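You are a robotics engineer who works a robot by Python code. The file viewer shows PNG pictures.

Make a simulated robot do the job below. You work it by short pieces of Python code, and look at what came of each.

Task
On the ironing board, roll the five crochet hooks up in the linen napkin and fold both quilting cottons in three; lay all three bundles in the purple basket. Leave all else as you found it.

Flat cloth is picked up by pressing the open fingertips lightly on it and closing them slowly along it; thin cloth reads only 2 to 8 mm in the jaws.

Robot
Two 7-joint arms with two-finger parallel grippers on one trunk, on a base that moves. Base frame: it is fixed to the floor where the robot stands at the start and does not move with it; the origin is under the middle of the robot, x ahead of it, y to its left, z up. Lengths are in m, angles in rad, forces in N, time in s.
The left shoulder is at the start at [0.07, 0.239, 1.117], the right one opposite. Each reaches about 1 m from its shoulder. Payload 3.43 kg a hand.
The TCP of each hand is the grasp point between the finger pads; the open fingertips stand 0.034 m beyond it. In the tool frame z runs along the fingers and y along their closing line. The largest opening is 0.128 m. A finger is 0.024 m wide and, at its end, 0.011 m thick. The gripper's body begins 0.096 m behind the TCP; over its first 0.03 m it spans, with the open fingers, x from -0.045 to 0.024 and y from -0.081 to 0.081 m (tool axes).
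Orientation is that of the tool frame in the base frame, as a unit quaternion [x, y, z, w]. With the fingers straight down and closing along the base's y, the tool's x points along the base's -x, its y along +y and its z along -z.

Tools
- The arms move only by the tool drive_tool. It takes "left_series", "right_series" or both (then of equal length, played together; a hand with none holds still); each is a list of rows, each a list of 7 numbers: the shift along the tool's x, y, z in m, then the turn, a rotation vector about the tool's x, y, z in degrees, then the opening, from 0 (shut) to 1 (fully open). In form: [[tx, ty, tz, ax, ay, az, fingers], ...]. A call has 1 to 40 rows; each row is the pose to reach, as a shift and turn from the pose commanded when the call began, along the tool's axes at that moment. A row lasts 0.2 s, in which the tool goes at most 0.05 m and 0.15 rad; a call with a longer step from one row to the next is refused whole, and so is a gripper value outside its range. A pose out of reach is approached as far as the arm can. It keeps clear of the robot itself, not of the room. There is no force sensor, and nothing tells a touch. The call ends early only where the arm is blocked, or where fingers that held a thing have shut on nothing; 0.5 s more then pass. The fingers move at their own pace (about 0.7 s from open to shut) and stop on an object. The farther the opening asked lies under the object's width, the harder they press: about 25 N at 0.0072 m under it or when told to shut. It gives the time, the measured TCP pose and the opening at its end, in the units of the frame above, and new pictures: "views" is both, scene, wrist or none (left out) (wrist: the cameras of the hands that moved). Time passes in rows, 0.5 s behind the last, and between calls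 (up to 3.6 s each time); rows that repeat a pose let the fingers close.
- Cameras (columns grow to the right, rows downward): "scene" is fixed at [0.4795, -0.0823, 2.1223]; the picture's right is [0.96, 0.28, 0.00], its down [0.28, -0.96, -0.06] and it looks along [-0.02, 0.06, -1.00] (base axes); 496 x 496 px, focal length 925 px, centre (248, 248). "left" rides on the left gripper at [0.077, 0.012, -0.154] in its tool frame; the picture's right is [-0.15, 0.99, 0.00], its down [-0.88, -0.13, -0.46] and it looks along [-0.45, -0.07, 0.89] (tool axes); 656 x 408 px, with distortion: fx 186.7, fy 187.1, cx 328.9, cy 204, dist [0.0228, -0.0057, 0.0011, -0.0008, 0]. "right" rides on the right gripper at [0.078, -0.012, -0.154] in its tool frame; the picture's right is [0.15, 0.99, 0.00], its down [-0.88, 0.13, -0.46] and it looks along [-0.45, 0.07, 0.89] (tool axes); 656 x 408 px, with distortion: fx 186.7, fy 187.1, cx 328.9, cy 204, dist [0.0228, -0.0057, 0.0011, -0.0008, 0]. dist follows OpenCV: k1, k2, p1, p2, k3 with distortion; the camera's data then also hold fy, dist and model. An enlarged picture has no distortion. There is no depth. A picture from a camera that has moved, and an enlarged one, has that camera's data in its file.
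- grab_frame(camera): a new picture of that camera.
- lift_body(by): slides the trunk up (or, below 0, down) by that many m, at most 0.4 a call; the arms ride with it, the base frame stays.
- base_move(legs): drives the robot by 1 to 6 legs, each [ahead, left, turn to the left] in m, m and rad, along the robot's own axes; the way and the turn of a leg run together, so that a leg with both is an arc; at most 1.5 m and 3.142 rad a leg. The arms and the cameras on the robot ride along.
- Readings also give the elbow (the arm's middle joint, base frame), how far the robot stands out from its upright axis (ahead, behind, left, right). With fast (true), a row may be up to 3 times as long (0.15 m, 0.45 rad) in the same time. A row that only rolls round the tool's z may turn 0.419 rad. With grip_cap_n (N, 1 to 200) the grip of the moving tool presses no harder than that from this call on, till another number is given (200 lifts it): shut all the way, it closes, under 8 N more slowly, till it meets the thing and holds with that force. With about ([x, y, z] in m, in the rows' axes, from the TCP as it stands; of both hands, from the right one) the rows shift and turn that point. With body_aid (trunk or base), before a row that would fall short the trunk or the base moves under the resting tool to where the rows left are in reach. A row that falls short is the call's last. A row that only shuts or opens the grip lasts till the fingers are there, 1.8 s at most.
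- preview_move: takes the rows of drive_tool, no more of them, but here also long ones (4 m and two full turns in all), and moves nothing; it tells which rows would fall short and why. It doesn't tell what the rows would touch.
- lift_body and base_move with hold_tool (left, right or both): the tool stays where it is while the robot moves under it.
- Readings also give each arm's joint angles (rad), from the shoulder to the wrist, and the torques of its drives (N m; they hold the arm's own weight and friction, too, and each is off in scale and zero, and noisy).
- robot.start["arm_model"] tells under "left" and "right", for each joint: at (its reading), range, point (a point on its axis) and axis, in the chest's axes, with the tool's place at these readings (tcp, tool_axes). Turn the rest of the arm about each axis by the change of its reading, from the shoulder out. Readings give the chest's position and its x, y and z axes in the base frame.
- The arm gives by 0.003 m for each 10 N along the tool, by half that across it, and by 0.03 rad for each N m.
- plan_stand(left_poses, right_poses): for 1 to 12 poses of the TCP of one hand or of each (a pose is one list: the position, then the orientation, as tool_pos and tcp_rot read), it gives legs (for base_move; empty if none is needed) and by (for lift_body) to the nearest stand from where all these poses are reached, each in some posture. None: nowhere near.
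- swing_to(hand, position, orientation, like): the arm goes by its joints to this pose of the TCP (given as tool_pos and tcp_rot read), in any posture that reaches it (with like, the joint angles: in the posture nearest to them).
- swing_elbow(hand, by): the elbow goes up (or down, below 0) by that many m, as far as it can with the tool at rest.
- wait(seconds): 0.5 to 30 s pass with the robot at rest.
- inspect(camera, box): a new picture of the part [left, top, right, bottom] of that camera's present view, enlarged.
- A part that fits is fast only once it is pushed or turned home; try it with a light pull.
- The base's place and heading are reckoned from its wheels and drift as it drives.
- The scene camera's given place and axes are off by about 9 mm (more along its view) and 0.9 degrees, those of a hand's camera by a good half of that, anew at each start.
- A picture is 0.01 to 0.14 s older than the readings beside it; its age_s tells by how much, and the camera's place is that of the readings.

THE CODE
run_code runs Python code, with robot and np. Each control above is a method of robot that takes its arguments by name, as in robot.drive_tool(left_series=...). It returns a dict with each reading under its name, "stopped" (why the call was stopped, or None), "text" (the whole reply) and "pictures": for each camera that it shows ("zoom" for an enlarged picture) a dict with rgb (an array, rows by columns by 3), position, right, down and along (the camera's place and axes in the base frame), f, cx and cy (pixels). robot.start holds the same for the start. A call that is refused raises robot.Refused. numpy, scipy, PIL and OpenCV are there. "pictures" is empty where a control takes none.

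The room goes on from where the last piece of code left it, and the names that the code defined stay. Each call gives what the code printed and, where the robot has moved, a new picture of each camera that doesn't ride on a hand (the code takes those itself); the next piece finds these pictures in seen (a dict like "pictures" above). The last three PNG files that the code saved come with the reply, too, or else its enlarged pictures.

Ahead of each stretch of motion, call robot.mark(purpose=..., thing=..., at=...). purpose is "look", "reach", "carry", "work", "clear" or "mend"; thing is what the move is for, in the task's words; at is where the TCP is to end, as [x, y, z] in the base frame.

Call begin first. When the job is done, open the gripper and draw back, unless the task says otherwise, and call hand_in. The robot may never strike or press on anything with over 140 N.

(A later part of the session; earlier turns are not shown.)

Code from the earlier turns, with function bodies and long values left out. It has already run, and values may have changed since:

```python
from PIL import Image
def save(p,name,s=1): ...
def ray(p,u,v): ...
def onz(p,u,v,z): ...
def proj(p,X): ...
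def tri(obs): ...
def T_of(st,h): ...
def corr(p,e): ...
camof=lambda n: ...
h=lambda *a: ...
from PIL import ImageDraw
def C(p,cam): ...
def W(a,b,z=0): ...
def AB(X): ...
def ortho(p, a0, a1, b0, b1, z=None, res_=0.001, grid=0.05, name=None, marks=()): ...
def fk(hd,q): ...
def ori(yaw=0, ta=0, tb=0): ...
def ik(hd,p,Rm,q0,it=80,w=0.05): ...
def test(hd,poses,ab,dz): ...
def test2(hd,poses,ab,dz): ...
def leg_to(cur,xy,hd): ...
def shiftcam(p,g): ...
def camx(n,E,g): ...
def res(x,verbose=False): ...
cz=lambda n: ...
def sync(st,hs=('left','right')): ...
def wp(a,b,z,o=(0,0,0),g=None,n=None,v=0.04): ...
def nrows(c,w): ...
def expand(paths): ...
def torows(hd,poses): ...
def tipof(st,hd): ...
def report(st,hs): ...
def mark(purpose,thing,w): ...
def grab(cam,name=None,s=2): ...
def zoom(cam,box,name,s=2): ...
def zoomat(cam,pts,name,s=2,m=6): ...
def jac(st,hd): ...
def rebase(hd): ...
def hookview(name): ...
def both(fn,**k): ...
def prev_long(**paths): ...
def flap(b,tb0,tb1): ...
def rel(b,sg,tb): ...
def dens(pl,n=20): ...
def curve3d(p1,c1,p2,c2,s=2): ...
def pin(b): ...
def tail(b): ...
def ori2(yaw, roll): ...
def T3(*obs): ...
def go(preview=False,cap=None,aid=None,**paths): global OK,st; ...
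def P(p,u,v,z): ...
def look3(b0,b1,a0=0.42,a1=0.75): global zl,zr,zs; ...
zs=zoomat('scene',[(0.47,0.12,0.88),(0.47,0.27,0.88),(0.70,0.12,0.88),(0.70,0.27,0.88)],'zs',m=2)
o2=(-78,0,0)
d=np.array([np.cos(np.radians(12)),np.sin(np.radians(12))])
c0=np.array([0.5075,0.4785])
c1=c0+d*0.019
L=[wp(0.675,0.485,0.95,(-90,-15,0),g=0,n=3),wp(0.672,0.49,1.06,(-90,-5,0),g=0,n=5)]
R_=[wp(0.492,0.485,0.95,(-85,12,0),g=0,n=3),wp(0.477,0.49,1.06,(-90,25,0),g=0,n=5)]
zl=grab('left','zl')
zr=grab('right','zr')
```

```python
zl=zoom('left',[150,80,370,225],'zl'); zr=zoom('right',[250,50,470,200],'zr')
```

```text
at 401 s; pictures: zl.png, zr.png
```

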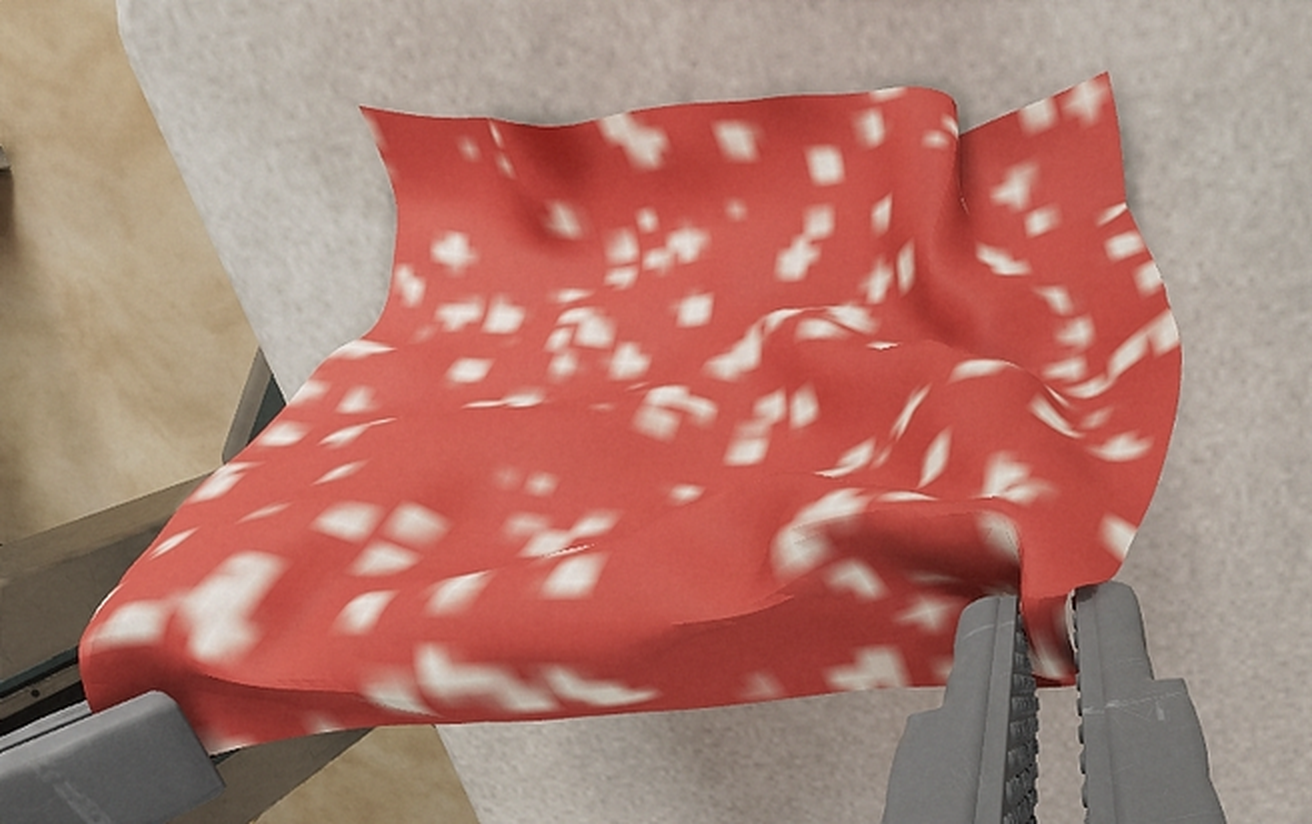

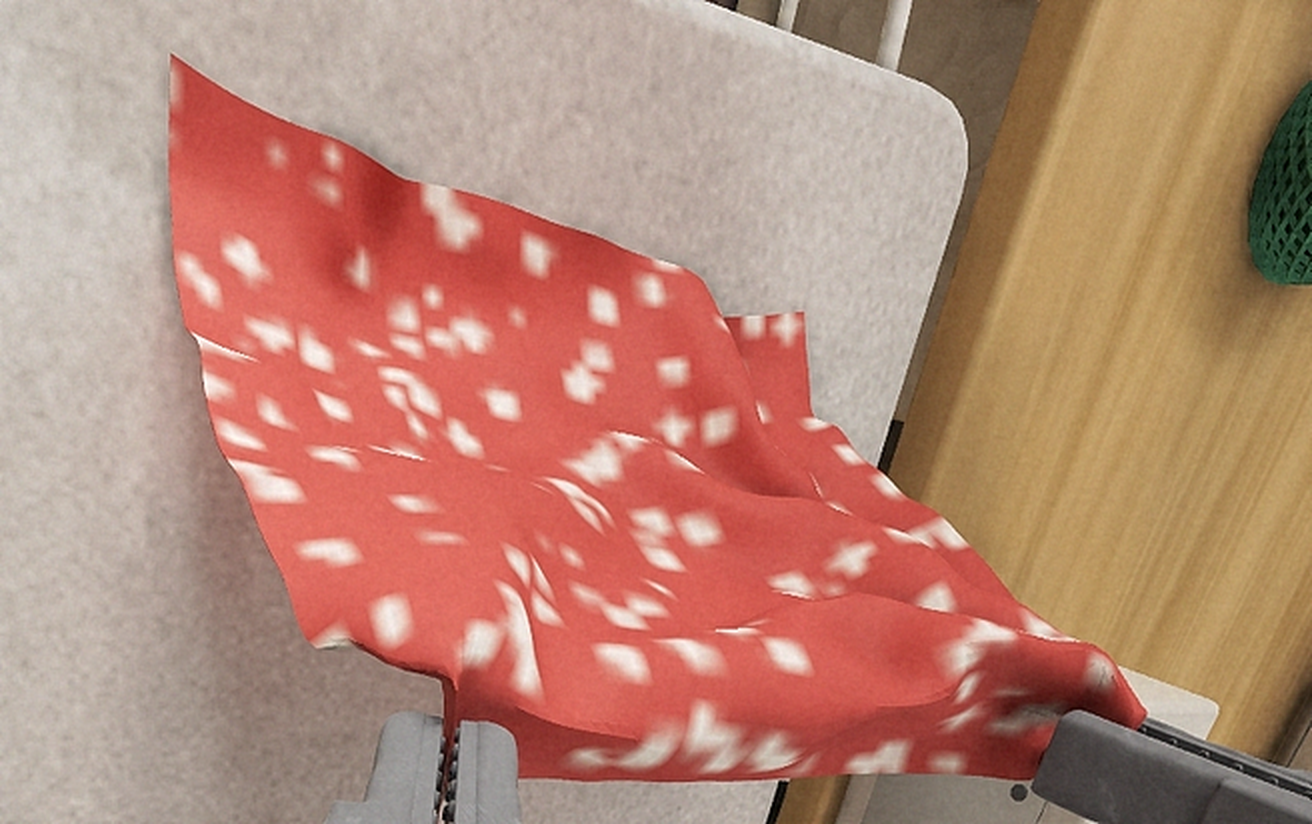

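```python
print('NL',T3((zl,360,106),(zr,171,54)),'FL',T3((zl,1107,72),(zr,803,312)))
print('pleat',T3((zl,890,92),(zr,665,265)))
print('top dots',T3((zl,875,668),(zr,885,757)),T3((zl,432,660),(zr,703,715)),T3((zl,600,690),(zr,780,752)))
print('near edge'); curve3d(zl,[(397,215),(375,325),(310,375),(250,440),(190,495),(130,565),(80,650)],zr,[(171,54),(172,200),(180,300),(205,400),(235,470),(285,575),(315,648),(350,642),(440,680)])
print('far edge'); curve3d(zl,[(1127,200),(1160,270),(1182,350),(1170,440),(1135,545)],zr,[(803,312),(812,415),(835,425),(900,490),(960,540),(1020,603),(1090,645),(1140,705)])
```

```text
NL (array([0.4554, 0.6186, 0.8798]), [0.0006, 0.0006]) FL (array([0.688 , 0.5911, 0.8788]), [0.0005, 0.0005])
pleat (array([0.6231, 0.5962, 0.8785]), [0.0006, 0.0006])
top dots (array([0.6285, 0.478 , 1.0334]), [0.0, 0.0]) (array([0.5422, 0.4995, 1.0541]), [0.0002, 0.0002]) (array([0.5732, 0.4871, 1.0492]), [0.0006, 0.0006])
near edge
[0.4558 0.587  0.883 ] [0.0004, 0.0004]
[0.4545 0.5572 0.9124] [0.0002, 0.0002]
[0.4518 0.548  0.9441] [0.0001, 0.0001]
[0.4512 0.5371 0.9742] [0.0002, 0.0002]
[0.4512 0.5296 0.9997] [0.0003, 0.0003]
[0.453  0.5199 1.0255] [0.0, 0.0]
[0.4674 0.5116 1.058 ] [0.0001, 0.0001]
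far edge
[0.6906 0.5571 0.9016] [0.0, 0.0]
[0.6984 0.5412 0.9386] [0.0002, 0.0002]
[0.7021 0.5268 0.978 ] [0.0002, 0.0002]
[0.6977 0.5156 1.0157] [0.0001, 0.0001]
[0.69   0.5066 1.0532] [0.0001, 0.0001]
at 401 s; pictures: none, as the robot has not moved
```

```python
L=[wp(0.672,0.495,1.15,(-90,0,-10),g=0,n=4)]
R_=[wp(0.470,0.495,1.15,(-90,28,-10),g=0,n=4)]
go(left=L,right=R_)
zl=zoom('left',[170,120,400,270],'zl'); zr=zoom('right',[250,100,470,250],'zr')
```

```text
left tip [0.6722 0.4956 1.1494] err [ 0.2947  0.4852 -0.5835] mm rot [ 0.2  0.  -0.1] gap 0.0092 
   q [2.011, 0.51, -1.508, 1.225, 1.979, -1.829, -0.747] tau [26.09, -3.76, 5.79, -0.21, 0.34, 0.13, 0.0]
right tip [0.4698 0.4952 1.1494] err [-0.2164 -0.0545 -0.5641] mm rot [ 0.3 -0.2  0.2] gap 0.0018 
   q [2.646, -0.244, -1.854, 1.567, -0.962, 1.349, -0.044] tau [16.38, 13.66, 5.59, -8.94, -0.37, 0.54, 0.05]
stopped None clock 402.6 chest z 1.1162
at 404 s; pictures: scene, zl.png, zr.png
```

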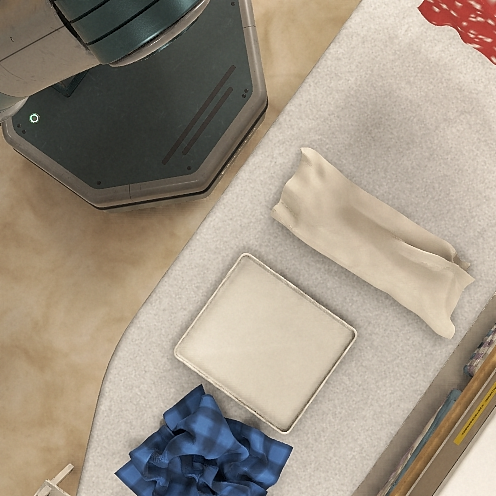

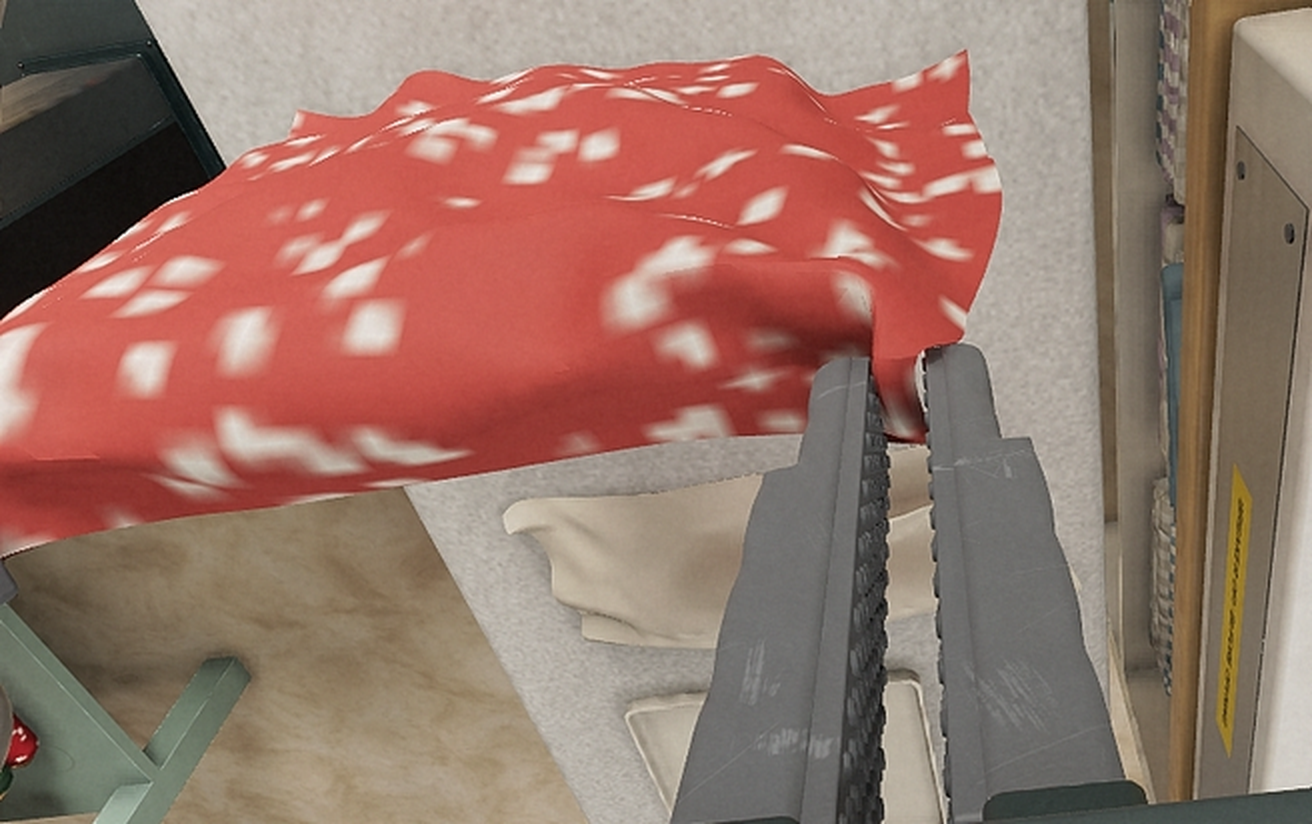

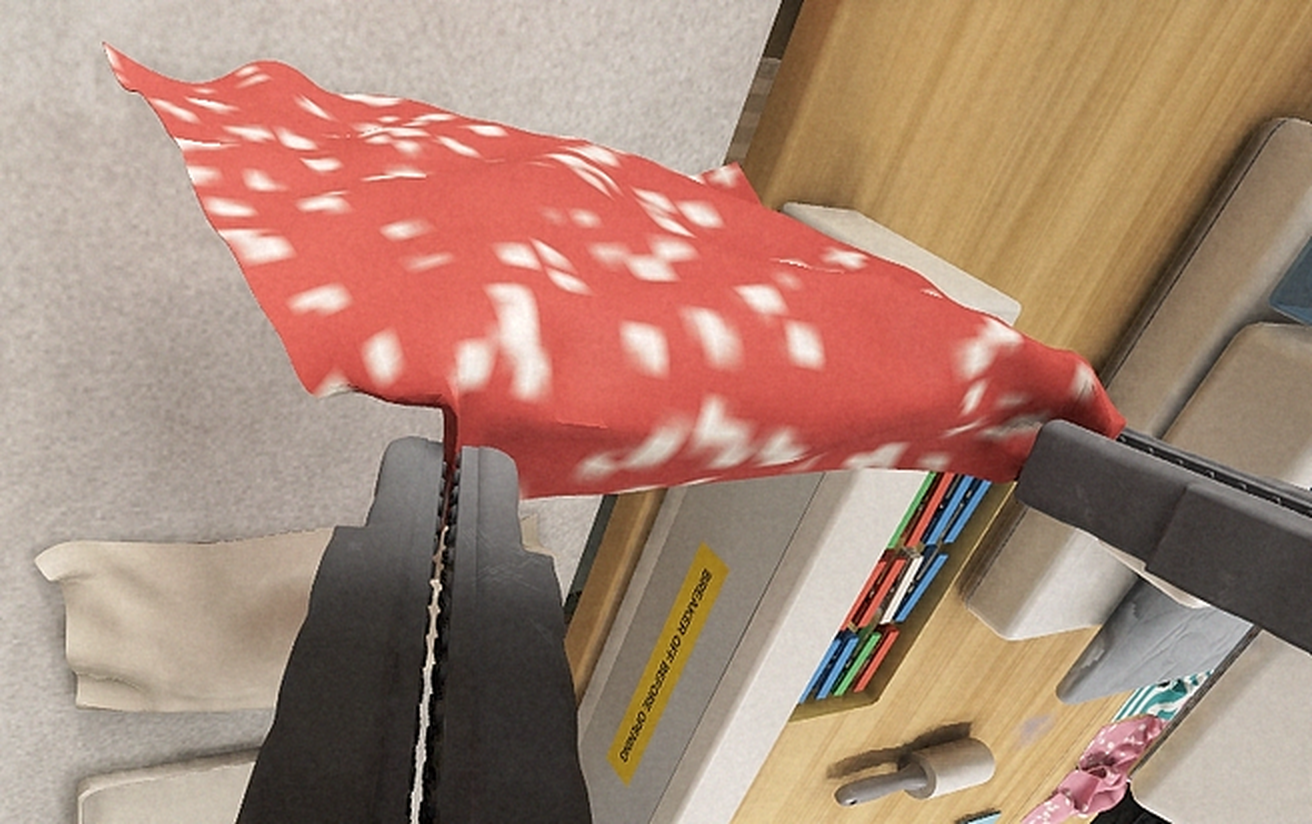

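```python
print('NL',T3((zl,300,110),(zr,105,43)),'FL',T3((zl,966,50),(zr,738,163)))
print(T3((zl,420,72),(zr,272,62)),T3((zl,515,75),(zr,370,98)))
print('top dots',T3((zl,700,425),(zr,890,455)),T3((zl,235,420),(zr,712,410)),T3((zl,405,445),(zr,780,447)))
ps=grab('scene'); print(P(ps,2*418,2*8,0.90))
```

```text
NL (array([0.4476, 0.5148, 0.9168]), [0.0025, 0.0025]) FL (array([0.7004, 0.5082, 0.9454]), [0.0052, 0.0052])
(array([0.5011, 0.5202, 0.9226]), [0.0003, 0.0003]) (array([0.5368, 0.5144, 0.927 ]), [0.0, 0.0])
top dots (array([0.6258, 0.4854, 1.1293]), [0.0004, 0.0004]) (array([0.5375, 0.5101, 1.1426]), [0.0001, 0.0001]) (array([0.567 , 0.4974, 1.1403]), [0.0002, 0.0002])
[0.4483 0.5255 0.9   ]
at 404 s; pictures: none, as the robot has not moved
```

```python
def both(path,aL=0.672,aR=0.470,g=0):
    L=[wp(aL,b,z,(-90,tl,tb),g=g,n=n) for b,z,tb,tl,tr,n in path]
    R_=[wp(aR,b,z,(-90,tr,tb),g=g,n=n) for b,z,tb,tl,tr,n in path]
    return L,R_
L,R_=both([(0.47,1.112,-12,0,26,3),(0.40,1.088,-15,0,24,3),(0.325,1.062,-18,0,22,3),(0.305,1.035,-20,0,20,3)])
mark('work','red quilting cotton',L[-1])
go(left=L,right=R_)
def look4(b0,b1,a0=0.43,a1=0.72,z1=0.96):
    global zl,zr,zs
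    pts=[(a,b,z) for a in (a0,a1) for b in (b0,b1) for z in (0.88,)]+[(a0,b0,z1),(a1,b0,z1)]
    zl=zoomat('left',pts,'zl',m=3); zr=zoomat('right',pts,'zr',m=3)
    zs=grab('scene'); ortho(zs,0.38,0.76,b0-0.08,b1+0.08,0.882,0.0005,0.02,'zs.png')
look4(0.30,0.46)
```

```text
left tip [0.6718 0.3058 1.0348] err [-0.1359  0.8777 -0.2495] mm rot [-0.2  0.2 -0.1] gap 0.0092 
   q [1.808, 0.342, -1.489, 1.367, 1.93, -1.463, -0.508] tau [27.64, -1.82, 6.86, -0.07, 0.36, 0.26, -0.04]
right tip [0.4702 0.305  1.0347] err [ 0.0631 -0.0167 -0.3228] mm rot [-0.1 -0.1  0.3] gap 0.0018 
   q [2.559, -0.024, -2.058, 2.047, -1.077, 1.227, 0.033] tau [18.18, 6.89, 6.65, -6.47, -0.13, 0.66, 0.1]
stopped None clock 407.6 chest z 1.1173
at 408 s; pictures: scene, zl.png, zr.png, zs.png
```

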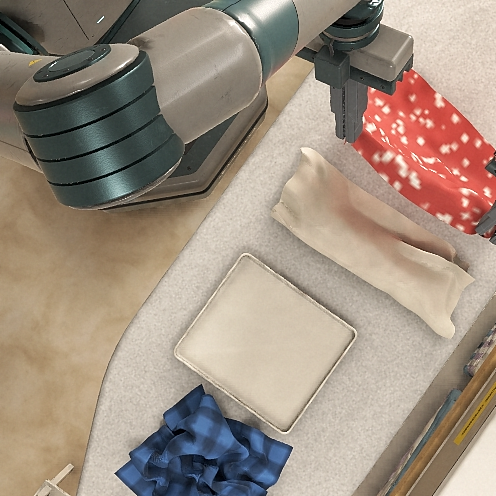

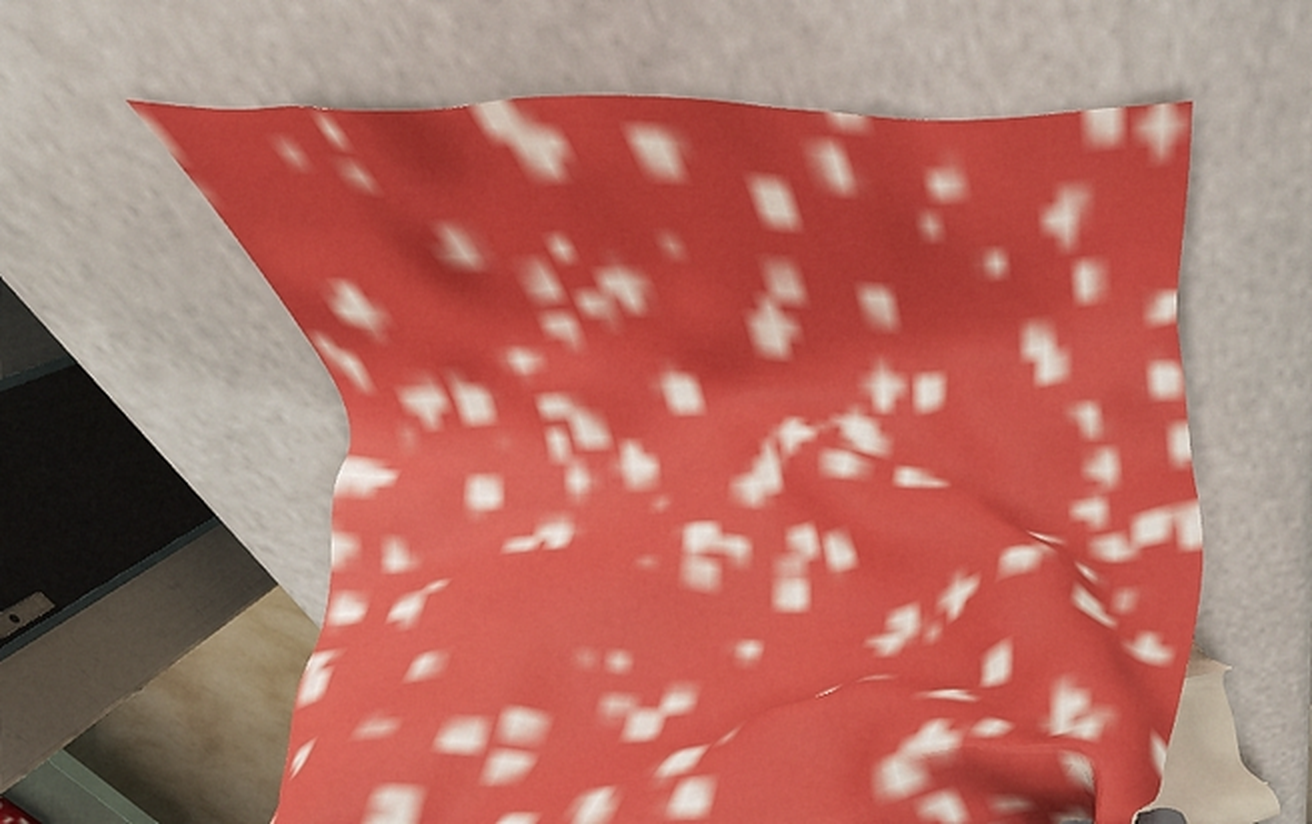

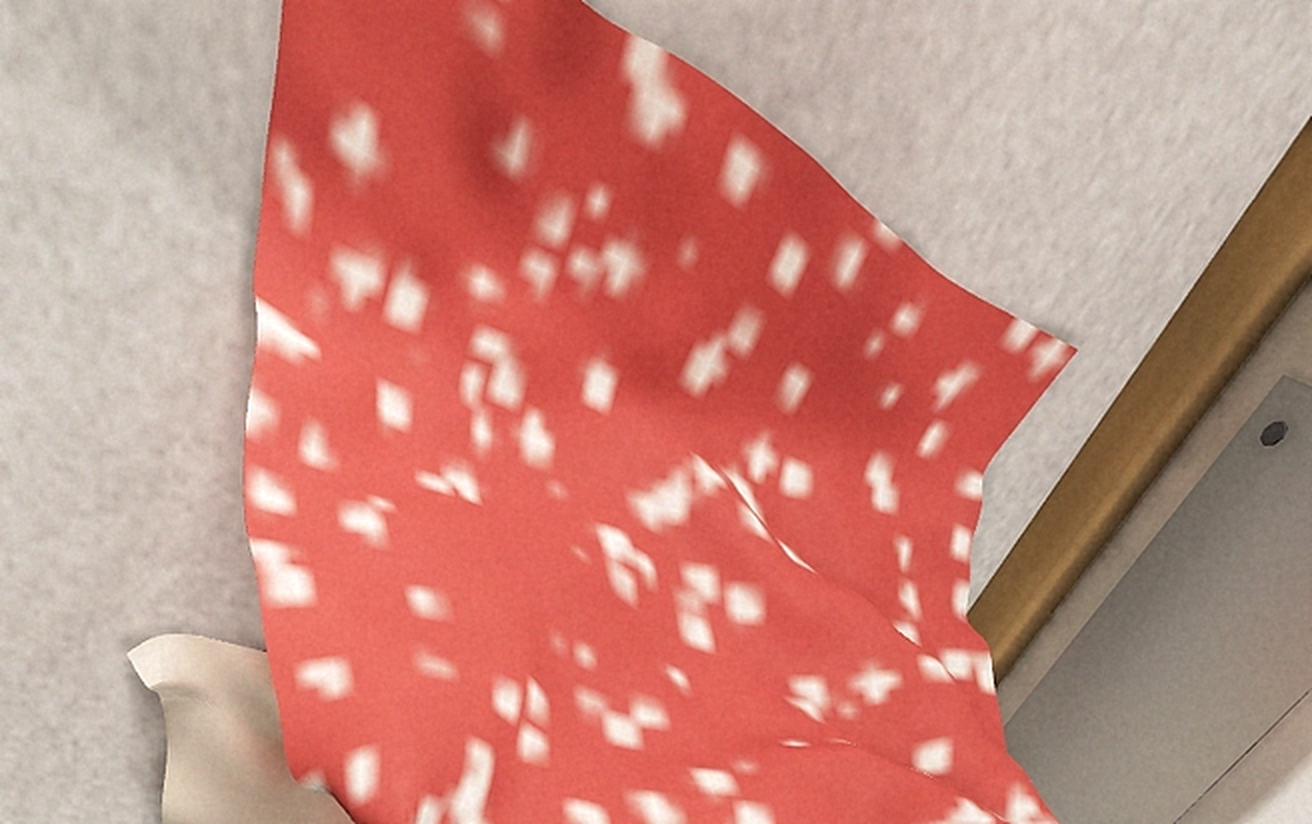

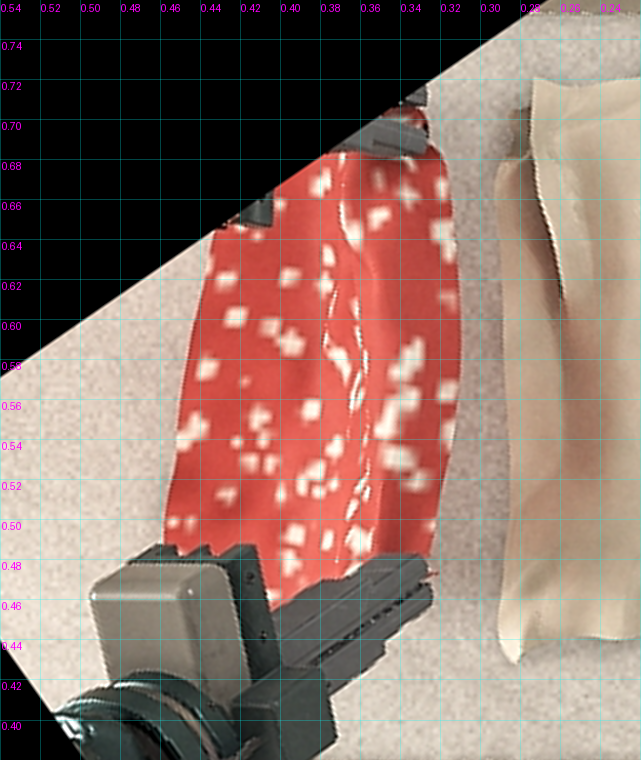

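```python
print('NL',P(zl,128,100,0.8795),'FL',P(zl,1193,101,0.8795),T3((zl,1193,101),(zr,1077,349)))
print('free edge',[P(zl,*q,0.8795)[:2] for q in [(315,107),(480,103),(600,96),(830,113),(1000,118)]])
print('near'); curve3d(zl,[(260,260),(315,338),(350,420),(335,485),(330,560),(322,640),(298,700),(278,810)],zr,[(283,0),(270,120),(256,280),(257,345),(246,410),(245,500),(262,590),(275,690),(290,770)])
print('far'); curve3d(zl,[(1183,220),(1178,300),(1186,390),(1192,450),(1202,540),(1195,640),(1180,700),(1160,790)],zr,[(1077,349),(1030,410),(985,470),(980,520),(970,560),(968,615),(990,650),(998,700),(1010,760),(1055,820)])
pairs=[((655,150),(742,170)),((775,200),(788,262)),((680,392),(598,385)),((483,493),(393,405)),((350,300),(355,138)),((930,392),(795,478)),((1045,355),(880,480)),((790,592),(695,630)),((840,550),(745,602)),((748,650),(678,678)),((997,663),(875,685)),((1100,468),(903,555)),((618,660),(585,655)),((520,722),(530,700)),((1070,712),(933,755))]
for p,q in pairs: print(T3((zl,*p),(zr,*q)))
```

```text
NL [0.4528 0.462  0.8795] FL [0.7159 0.4228 0.8795] (array([0.7156, 0.4233, 0.8817]), [0.0003, 0.0003])
free edge [array([0.4965, 0.4542]), array([0.5371, 0.4489]), array([0.5672, 0.4458]), array([0.6229, 0.4343]), array([0.6658, 0.427 ])]
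near
[0.454  0.4289 0.8758] [0.0002, 0.0002]
[0.454  0.4099 0.8762] [0.0, 0.0]
[0.453  0.3902 0.8844] [0.0001, 0.0001]
[0.451  0.3792 0.9049] [0.0, 0.0]
[0.4477 0.3647 0.9225] [0.0, 0.0]
[0.4469 0.3511 0.9446] [0.0001, 0.0001]
[0.4475 0.3447 0.9661] [0.0001, 0.0001]
[0.4489 0.3304 0.9969] [0.0002, 0.0002]
far
[0.7111 0.3995 0.8821] [0.0, 0.0]
[0.7078 0.3822 0.8865] [0.0, 0.0]
[0.7071 0.363  0.9006] [0.0, 0.0]
[0.7066 0.3506 0.9133] [0.0002, 0.0002]
[0.7051 0.3379 0.9441] [0.0, 0.0]
[0.6987 0.3257 0.975 ] [0.0002, 0.0002]
[0.692  0.3252 1.0013] [0.0002, 0.0002]
[0.6835 0.321  1.0133] [0.0101, 0.0101]
(array([0.5751, 0.4344, 0.879 ]), [0.0002, 0.0002])
(array([0.6011, 0.4201, 0.8775]), [0.0002, 0.0002])
(array([0.554 , 0.3813, 0.8817]), [0.0001, 0.0001])
(array([0.4889, 0.3692, 0.9002]), [0.0003, 0.0003])
(array([0.4732, 0.4166, 0.8791]), [0.0004, 0.0004])
(array([0.6305, 0.3711, 0.8875]), [0.0003, 0.0003])
(array([0.6669, 0.3749, 0.8838]), [0.0008, 0.0008])
(array([0.5829, 0.3389, 0.9366]), [0.0001, 0.0001])
(array([0.6001, 0.3465, 0.9306]), [0.0003, 0.0003])
(array([0.5712, 0.3322, 0.9545]), [0.0, 0.0])
(array([0.6422, 0.3299, 0.9597]), [0.0096, 0.0096])
(array([0.6784, 0.3533, 0.9025]), [0.0066, 0.0066])
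(array([0.5361, 0.3375, 0.9589]), [0.0001, 0.0001])
(array([0.5133, 0.3343, 0.9792]), [0.0004, 0.0004])
(array([0.6619, 0.3202, 0.9776]), [0.008, 0.008])
at 408 s; pictures: none, as the robot has not moved
```

```python
import time
def sim2d(path,N=10,Ln=0.26,lb=0.022,mu=0.8,X0=None,th=0.003,rec=None,release=False):
    # chain, vertex 0 = held edge. path: list of (y,z,angle of band from +y (deg, down positive), seconds). z above board
    ds=Ln/N; g=9.81; dt=0.0005; m=ds; B=g*lb**3
    X=X0.copy(); V=np.zeros_like(X); out=[]
    cur=np.array(path[0][:3],float)
    I,J=np.triu_indices(N+1,0)
    for (y,z,ang,T) in path[1:]:
        n=int(T/dt); tgt=np.array([y if y is not None else cur[0],z if z is not None else cur[1],ang if ang is not None else cur[2]],float); free=y is None
        for k in range(n):
            c=cur+(tgt-cur)*(k+1)/n
            E_=X[1:]-X[:-1]; l=np.linalg.norm(E_,axis=1); t=E_/l[:,None]; nn=np.c_[-t[:,1],t[:,0]]
            phi=np.unwrap(np.arctan2(t[:,1],t[:,0])); M=B*np.diff(phi)/ds
            if not free:
                a0=(phi[0]+np.radians(c[2])+np.pi)%(2*np.pi)-np.pi; M0=B*a0/ds*4
            else: M0=0
            Q=np.r_[M,0]-np.r_[M0,M]
            f=nn*(Q/l)[:,None]-t*((l-ds)*m/dt**2*0.15)[:,None]
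            F=np.zeros_like(X); F[1:]+=f; F[:-1]-=f; F[:,1]-=m*g; F-=V*m*8
            dv=((V[1:]-V[:-1])*t).sum(1); fd=-t*(dv*m/dt*0.1)[:,None]; F[1:]+=fd; F[:-1]-=fd
            V+=F/m*dt
            # self contact: vertex vs segment
            D=X[:,None,:]-X[None,:-1,:]; s=np.clip((D*t[None]).sum(2)/l,0,1); R=D-s[...,None]*E_[None]; d=np.linalg.norm(R,axis=2)
            for i,j in zip(*np.where(d<th)):
                if j in (i,i-1): continue
                u=R[i,j]/max(d[i,j],1e-9); w=s[i,j]; vr=V[i]-(1-w)*V[j]-w*V[j+1]; vn=vr@u-(th-d[i,j])*20
                if vn<0:
                    k_=1+(1-w)**2+w*w; p=-vn/k_; tt=np.array([-u[1],u[0]]); pt=np.clip(-(vr@tt)/k_,-mu*p,mu*p); imp=p*u+pt*tt
                    V[i]+=imp; V[j]-=(1-w)*imp; V[j+1]-=w*imp
            hit=(X[:,1]+V[:,1]*dt)<0; p=np.where(hit,-X[:,1]/dt-V[:,1],0); V[:,1]+=p; V[:,0]-=np.clip(V[:,0],-mu*p,mu*p)
            if not free: V[0]=(c[:2]-X[0])/dt
            X+=V*dt
        cur=tgt; out.append(X.copy())
    return out
def draw(rows,name):
    im=Image.new('RGB',(1400,300*len(rows)),'white'); dr=ImageDraw.Draw(im)
    for r,outs in enumerate(rows):
        for k,X in enumerate(outs):
            ox=150+k*200; oy=290+300*r; S=1400
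            dr.line([(ox-140,oy),(ox+45,oy)],fill='gray'); dr.line([(ox,oy),(ox,oy-30)],fill='blue'); dr.line([(ox-.087*S,oy),(ox-.087*S,oy-30)],fill='blue')
            pts=[(ox+x*S,oy-z*S-2) for x,z in X]; dr.line(pts,fill='red',width=2)
            for x,y in pts: dr.ellipse([x-2,y-2,x+2,y+2],fill='black')
    im.save(name)
t0=time.time(); INIT={}
for lb in (0.015,0.022,0.03):
    X0=np.c_[np.r_[0.495,np.full(10,0.518)],np.r_[0.27,0.262-0.026*np.arange(10)]]
    o=sim2d([(0.495,0.27,10,0),(0.495,0.27,10,.5),(0.47,0.232,12,.6),(0.40,0.208,15,.6),(0.325,0.182,18,.6),(0.305,0.155,20,.6),(0.305,0.155,20,.4)],lb=lb,X0=X0)
    INIT[lb]=o[-1]; print(lb,np.round(o[-1].T,3))
print(time.time()-t0)
```

```text
0.015 [[0.305 0.313 0.32  0.328 0.337 0.35  0.366 0.389 0.415 0.441 0.467]
 [0.155 0.13  0.105 0.08  0.056 0.033 0.013 0.    0.    0.    0.   ]]
0.022 [[ 0.305  0.317  0.323  0.331  0.34   0.352  0.369  0.392  0.418  0.444  0.47 ]
 [ 0.155  0.132  0.106  0.081  0.057  0.034  0.014  0.002 -0.     0.     0.   ]]
0.03 [[0.305 0.321 0.328 0.336 0.344 0.356 0.373 0.395 0.421 0.447 0.473]
 [0.155 0.134 0.109 0.084 0.06  0.036 0.016 0.003 0.    0.    0.   ]]
4.792413949966431
at 408 s; pictures: none, as the robot has not moved
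```

```python
def ideal(N=10,Ln=0.26):
    s=np.arange(N,-1,-1)*Ln/N; T=0.26/3
    return np.where(s<T,-s,np.where(s<2*T,-2*T+s,2*T-s))
def trial(P_,lb,X=None,N=10,Ln=0.26):
    X=INIT[lb].copy() if X is None else X.copy(); X[:,0]-=X[-1,0]
    o=sim2d([(X[0,0],X[0,1],20,0)]+P_+[(None,None,None,0.6)],lb=lb,X0=X,N=N,Ln=Ln)
    e=o[-1][:,0]-ideal(N,Ln); return o,np.std(e),np.ptp(o[-1][:,0])
A_=[(-0.10,0.15,20,.5),(-0.04,0.11,20,.6),(-0.005,0.075,20,.5),(-0.05,0.045,10,.5),(-0.088,0.012,0,.6)]
B_=[(-0.10,0.155,20,.5),(-0.02,0.115,20,.6),(0.0,0.085,20,.5),(-0.05,0.055,10,.5),(-0.088,0.012,0,.6)]
C_=[(-0.10,0.14,20,.5),(-0.02,0.095,20,.6),(0.015,0.06,20,.5),(-0.04,0.055,10,.5),(-0.088,0.012,0,.6)]
rows=[]
for P_ in (A_,B_,C_):
    for lb in (0.022,0.03):
        o,e,w=trial(P_,lb); rows.append(o); print(lb,round(e,4),round(w,3),np.round(o[-1][:,0],3))
draw(rows,'a.png')
```

```text
0.022 0.0142 0.104 [-0.094 -0.069 -0.045 -0.027 -0.053 -0.079 -0.104 -0.078 -0.052 -0.026 -0.   ]
0.03 0.0141 0.101 [-0.087 -0.062 -0.036 -0.025 -0.051 -0.075 -0.101 -0.078 -0.052 -0.026 -0.   ]
0.022 0.0143 0.104 [-0.092 -0.067 -0.044 -0.026 -0.052 -0.078 -0.104 -0.078 -0.052 -0.026 -0.   ]
0.03 0.0061 0.086 [-0.086 -0.064 -0.041 -0.015 -0.008 -0.034 -0.057 -0.078 -0.052 -0.026 -0.   ]
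0.022 0.0142 0.104 [-0.094 -0.068 -0.045 -0.026 -0.052 -0.078 -0.104 -0.078 -0.052 -0.026  0.   ]
0.03 0.0054 0.082 [-0.082 -0.061 -0.038 -0.012 -0.007 -0.033 -0.056 -0.078 -0.052 -0.026 -0.   ]
at 408 s; pictures: a.png
```

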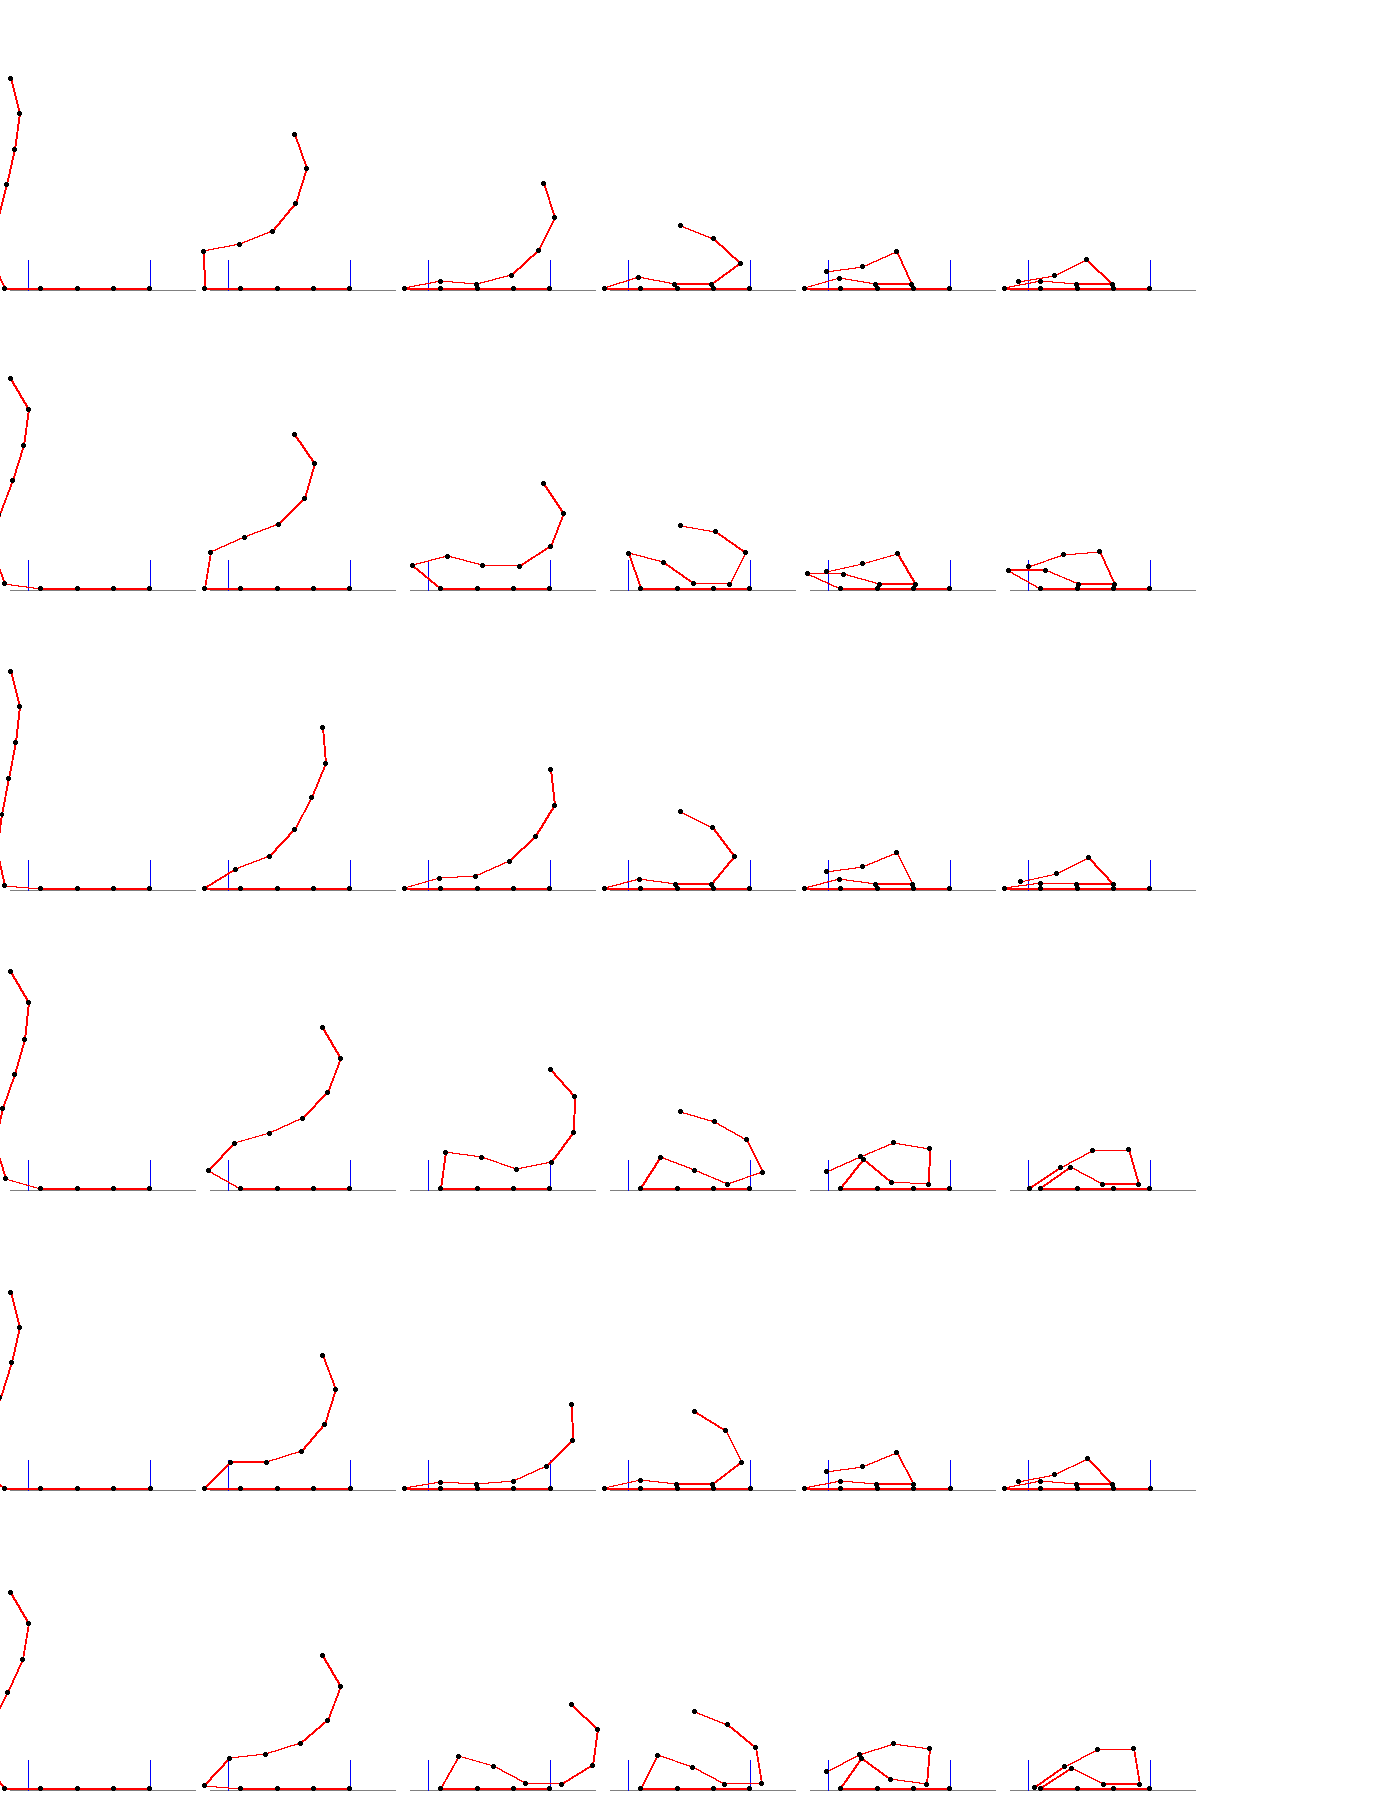

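```python
def resamp(X,N,s0=0):
    s=np.linspace(0,0.26,len(X)); q=np.linspace(s0,0.26,N+1); return np.c_[np.interp(q,s,X[:,0]),np.interp(q,s,X[:,1])]
D_=[(-0.09,0.165,20,.5),(0.015,0.13,20,.7),(0.022,0.075,20,.5),(-0.045,0.06,10,.5),(-0.088,0.012,0,.6)]
E_=[(-0.09,0.165,20,.5),(0.005,0.128,20,.7),(0.012,0.075,20,.5),(-0.045,0.06,10,.5),(-0.088,0.012,0,.6)]
rows=[]
for P_ in (D_,E_):
    for lb in (0.015,0.022,0.03):
      for N in (10,11,13):
        o,e,w=trial(P_,lb,X=resamp(INIT[lb],N),N=N); print(lb,N,round(e,4),round(w,3),np.round(o[-1][:,0],3))
        if N==10: rows.append(o)
draw(rows,'a.png')
```

```text
0.015 10 0.0093 0.09 [-0.09  -0.064 -0.038 -0.018  0.001 -0.025 -0.052 -0.077 -0.051 -0.025  0.001]
0.015 11 0.0065 0.081 [-0.082 -0.071 -0.052 -0.031 -0.007 -0.031 -0.054 -0.07  -0.072 -0.048 -0.025 -0.001]
0.015 13 0.0074 0.09 [-0.089 -0.07  -0.05  -0.03  -0.014  0.001 -0.019 -0.039 -0.059 -0.079 -0.059 -0.039 -0.019  0.001]
0.022 10 0.0095 0.092 [-0.092 -0.066 -0.041 -0.018 -0.    -0.026 -0.052 -0.078 -0.052 -0.026 -0.   ]
0.022 11 0.0133 0.091 [-0.088 -0.064 -0.042 -0.02   0.003 -0.002 -0.026 -0.049 -0.072 -0.048 -0.024 -0.001]
0.022 13 0.0072 0.09 [-0.091 -0.071 -0.052 -0.033 -0.013 -0.001 -0.021 -0.041 -0.061 -0.08  -0.06  -0.04  -0.02  -0.   ]
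0.03 10 0.0071 0.089 [-0.089 -0.066 -0.042 -0.017 -0.006 -0.032 -0.056 -0.078 -0.052 -0.026 -0.   ]
0.03 11 0.0108 0.085 [-0.086 -0.066 -0.046 -0.023 -0.001 -0.01  -0.033 -0.054 -0.071 -0.048 -0.024 -0.   ]
0.03 13 0.0081 0.086 [-0.081 -0.062 -0.042 -0.022 -0.003  0.004 -0.016 -0.033 -0.051 -0.07  -0.061 -0.041 -0.021 -0.001]
0.015 10 0.0091 0.09 [-0.09  -0.064 -0.038 -0.018 -0.    -0.026 -0.052 -0.078 -0.052 -0.026  0.   ]
0.015 11 0.0076 0.095 [-0.086 -0.062 -0.039 -0.02  -0.025 -0.048 -0.072 -0.095 -0.072 -0.048 -0.024 -0.001]
0.015 13 0.0073 0.09 [-0.09  -0.07  -0.05  -0.03  -0.014 -0.    -0.02  -0.04  -0.06  -0.08  -0.06  -0.04  -0.02  -0.   ]
0.022 10 0.009 0.09 [-0.09  -0.065 -0.04  -0.016 -0.    -0.026 -0.052 -0.078 -0.052 -0.026 -0.   ]
0.022 11 0.0055 0.088 [-0.089 -0.07  -0.047 -0.024 -0.005 -0.029 -0.047 -0.07  -0.072 -0.048 -0.025 -0.001]
0.022 13 0.0043 0.083 [-0.084 -0.069 -0.05  -0.03  -0.01  -0.006 -0.026 -0.046 -0.065 -0.08  -0.06  -0.04  -0.02  -0.   ]
0.03 10 0.0064 0.087 [-0.087 -0.065 -0.042 -0.016 -0.008 -0.034 -0.057 -0.078 -0.052 -0.026 -0.   ]
0.03 11 0.0075 0.084 [-0.085 -0.067 -0.045 -0.022 -0.002 -0.019 -0.041 -0.062 -0.071 -0.048 -0.024 -0.   ]
0.03 13 0.0061 0.087 [-0.088 -0.071 -0.053 -0.034 -0.014 -0.006 -0.025 -0.044 -0.062 -0.08  -0.061 -0.041 -0.021 -0.001]
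at 408 s; pictures: a.png
```

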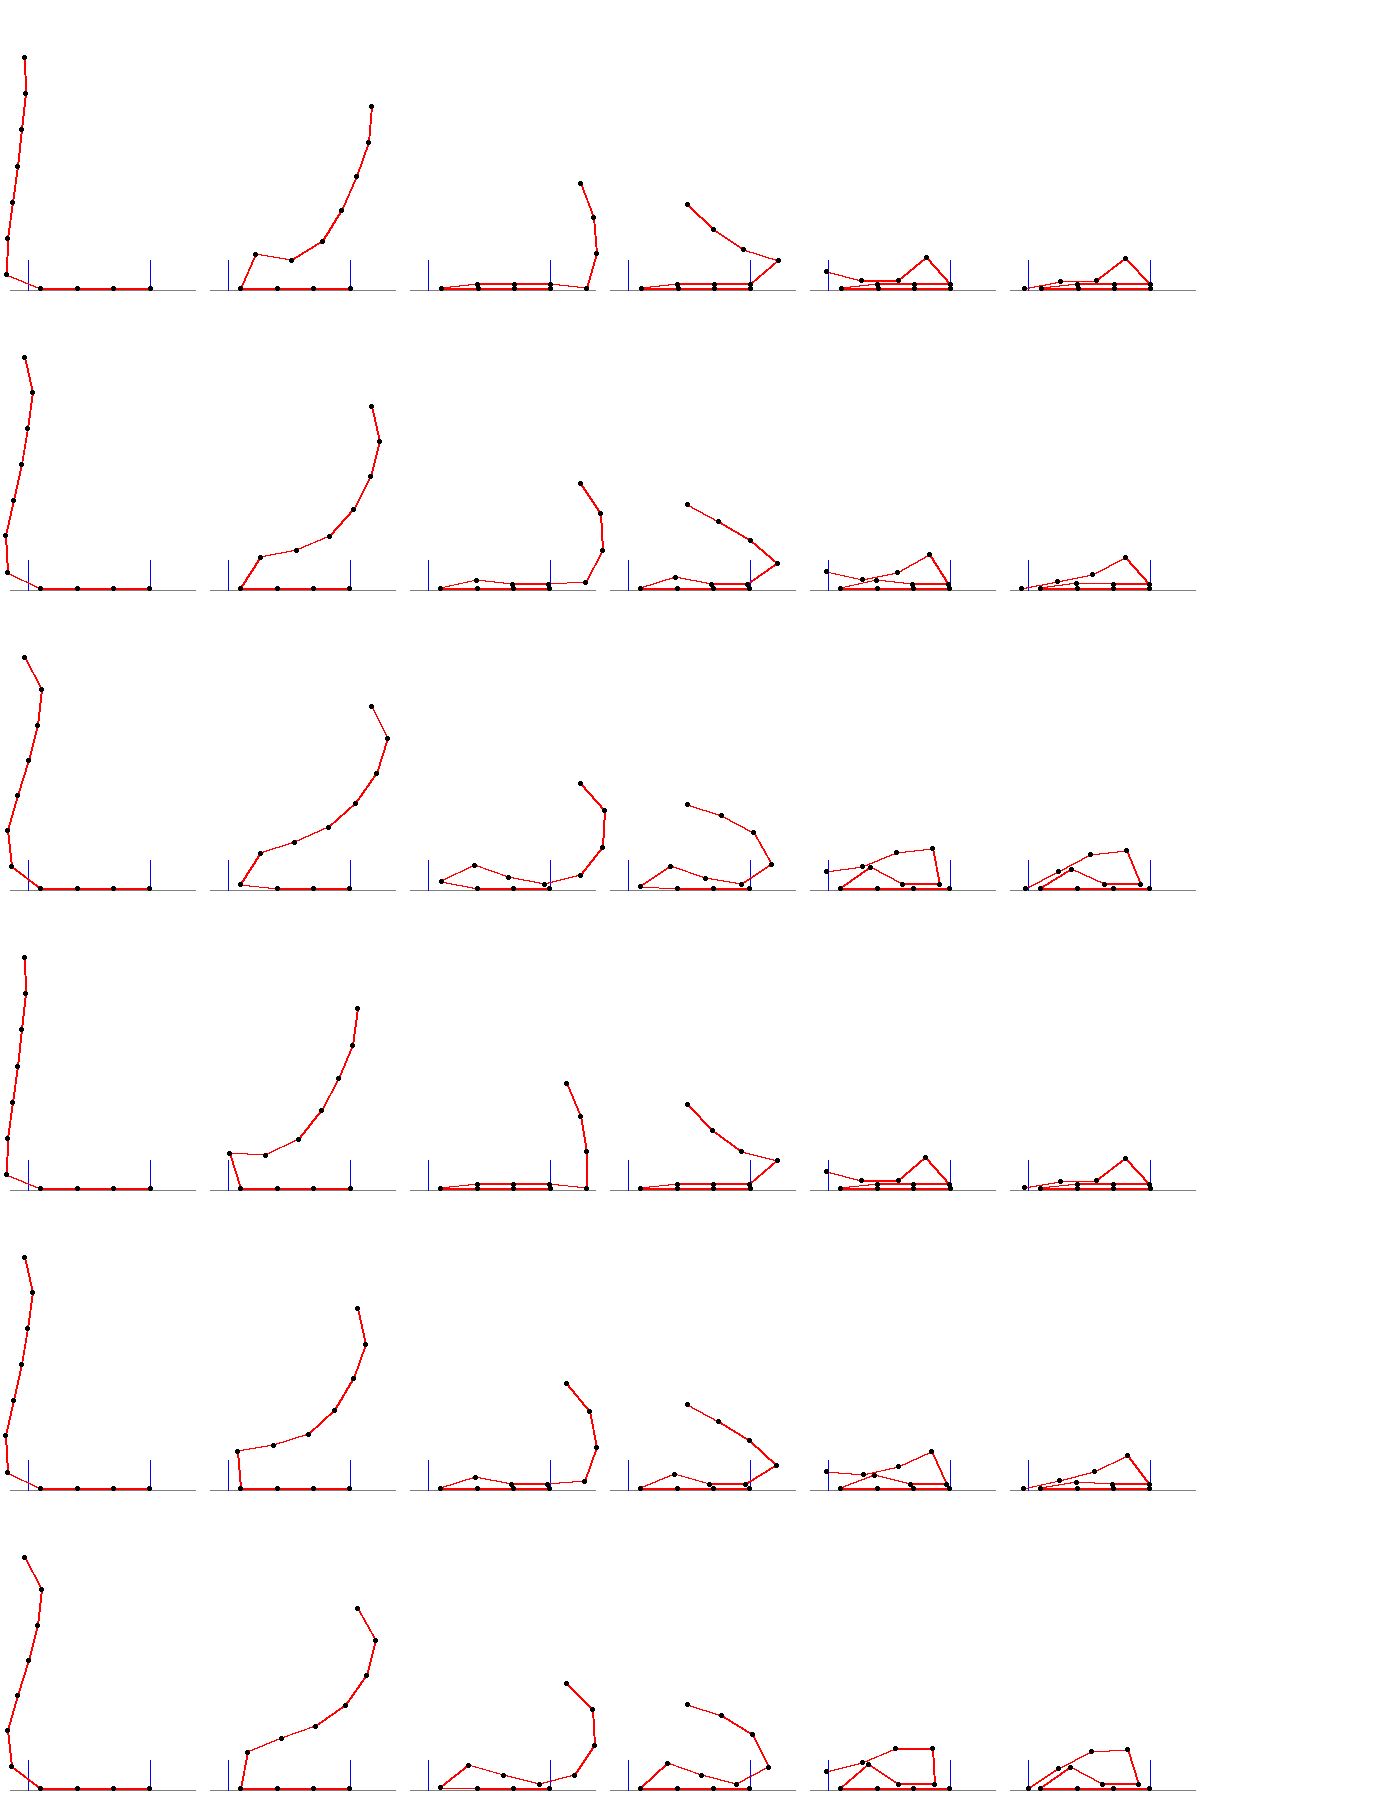

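```python
C0=np.array([0.584,0.4425]); sk=-8.5; tv=np.array([np.cos(np.radians(sk)),np.sin(np.radians(sk))]); nv=np.array([-tv[1],tv[0]])
def SW(side,y,h_,tb,ta,hw=0.101,g=0,n=3,dyaw=0):
    p=C0+y*nv+side*hw*tv; return wp(p[0],p[1],0.88+h_,(-90+sk+dyaw,ta,tb),g=g,n=n)
R_=[SW(-1,-0.09,0.165,-20,20),SW(-1,0.005,0.128,-20,16),SW(-1,0.012,0.075,-20,12)]
L=[SW(1,-0.085,0.145,-20,0),SW(1,0.010,0.107,-20,0),SW(1,0.020,0.056,-20,0)]
mark('work','red quilting cotton',L[-1])
go(left=L,right=R_)
look4(0.32,0.48,z1=0.91)
```

```text
left tip [0.6868 0.4482 0.9351] err [ 0.0004  0.9835 -0.9495] mm rot [-0.1  0.1  0.1] gap 0.0092 
   q [1.662, 0.613, -1.517, 1.48, 1.855, -1.412, -0.846] tau [26.56, -1.22, 7.16, 1.19, 0.25, 0.42, 0.17]
right tip [0.4856 0.47   0.9554] err [-0.36    0.5879  0.4486] mm rot [ 0.  -0.1  0.2] gap 0.0018 
   q [2.04, -0.293, -1.785, 1.529, -1.258, 1.634, 0.25] tau [22.28, 7.49, 9.57, -5.12, 0.01, 0.56, 0.0]
stopped None clock 411.0 chest z 1.1167
at 411 s; pictures: scene, zl.png, zr.png, zs.png
```

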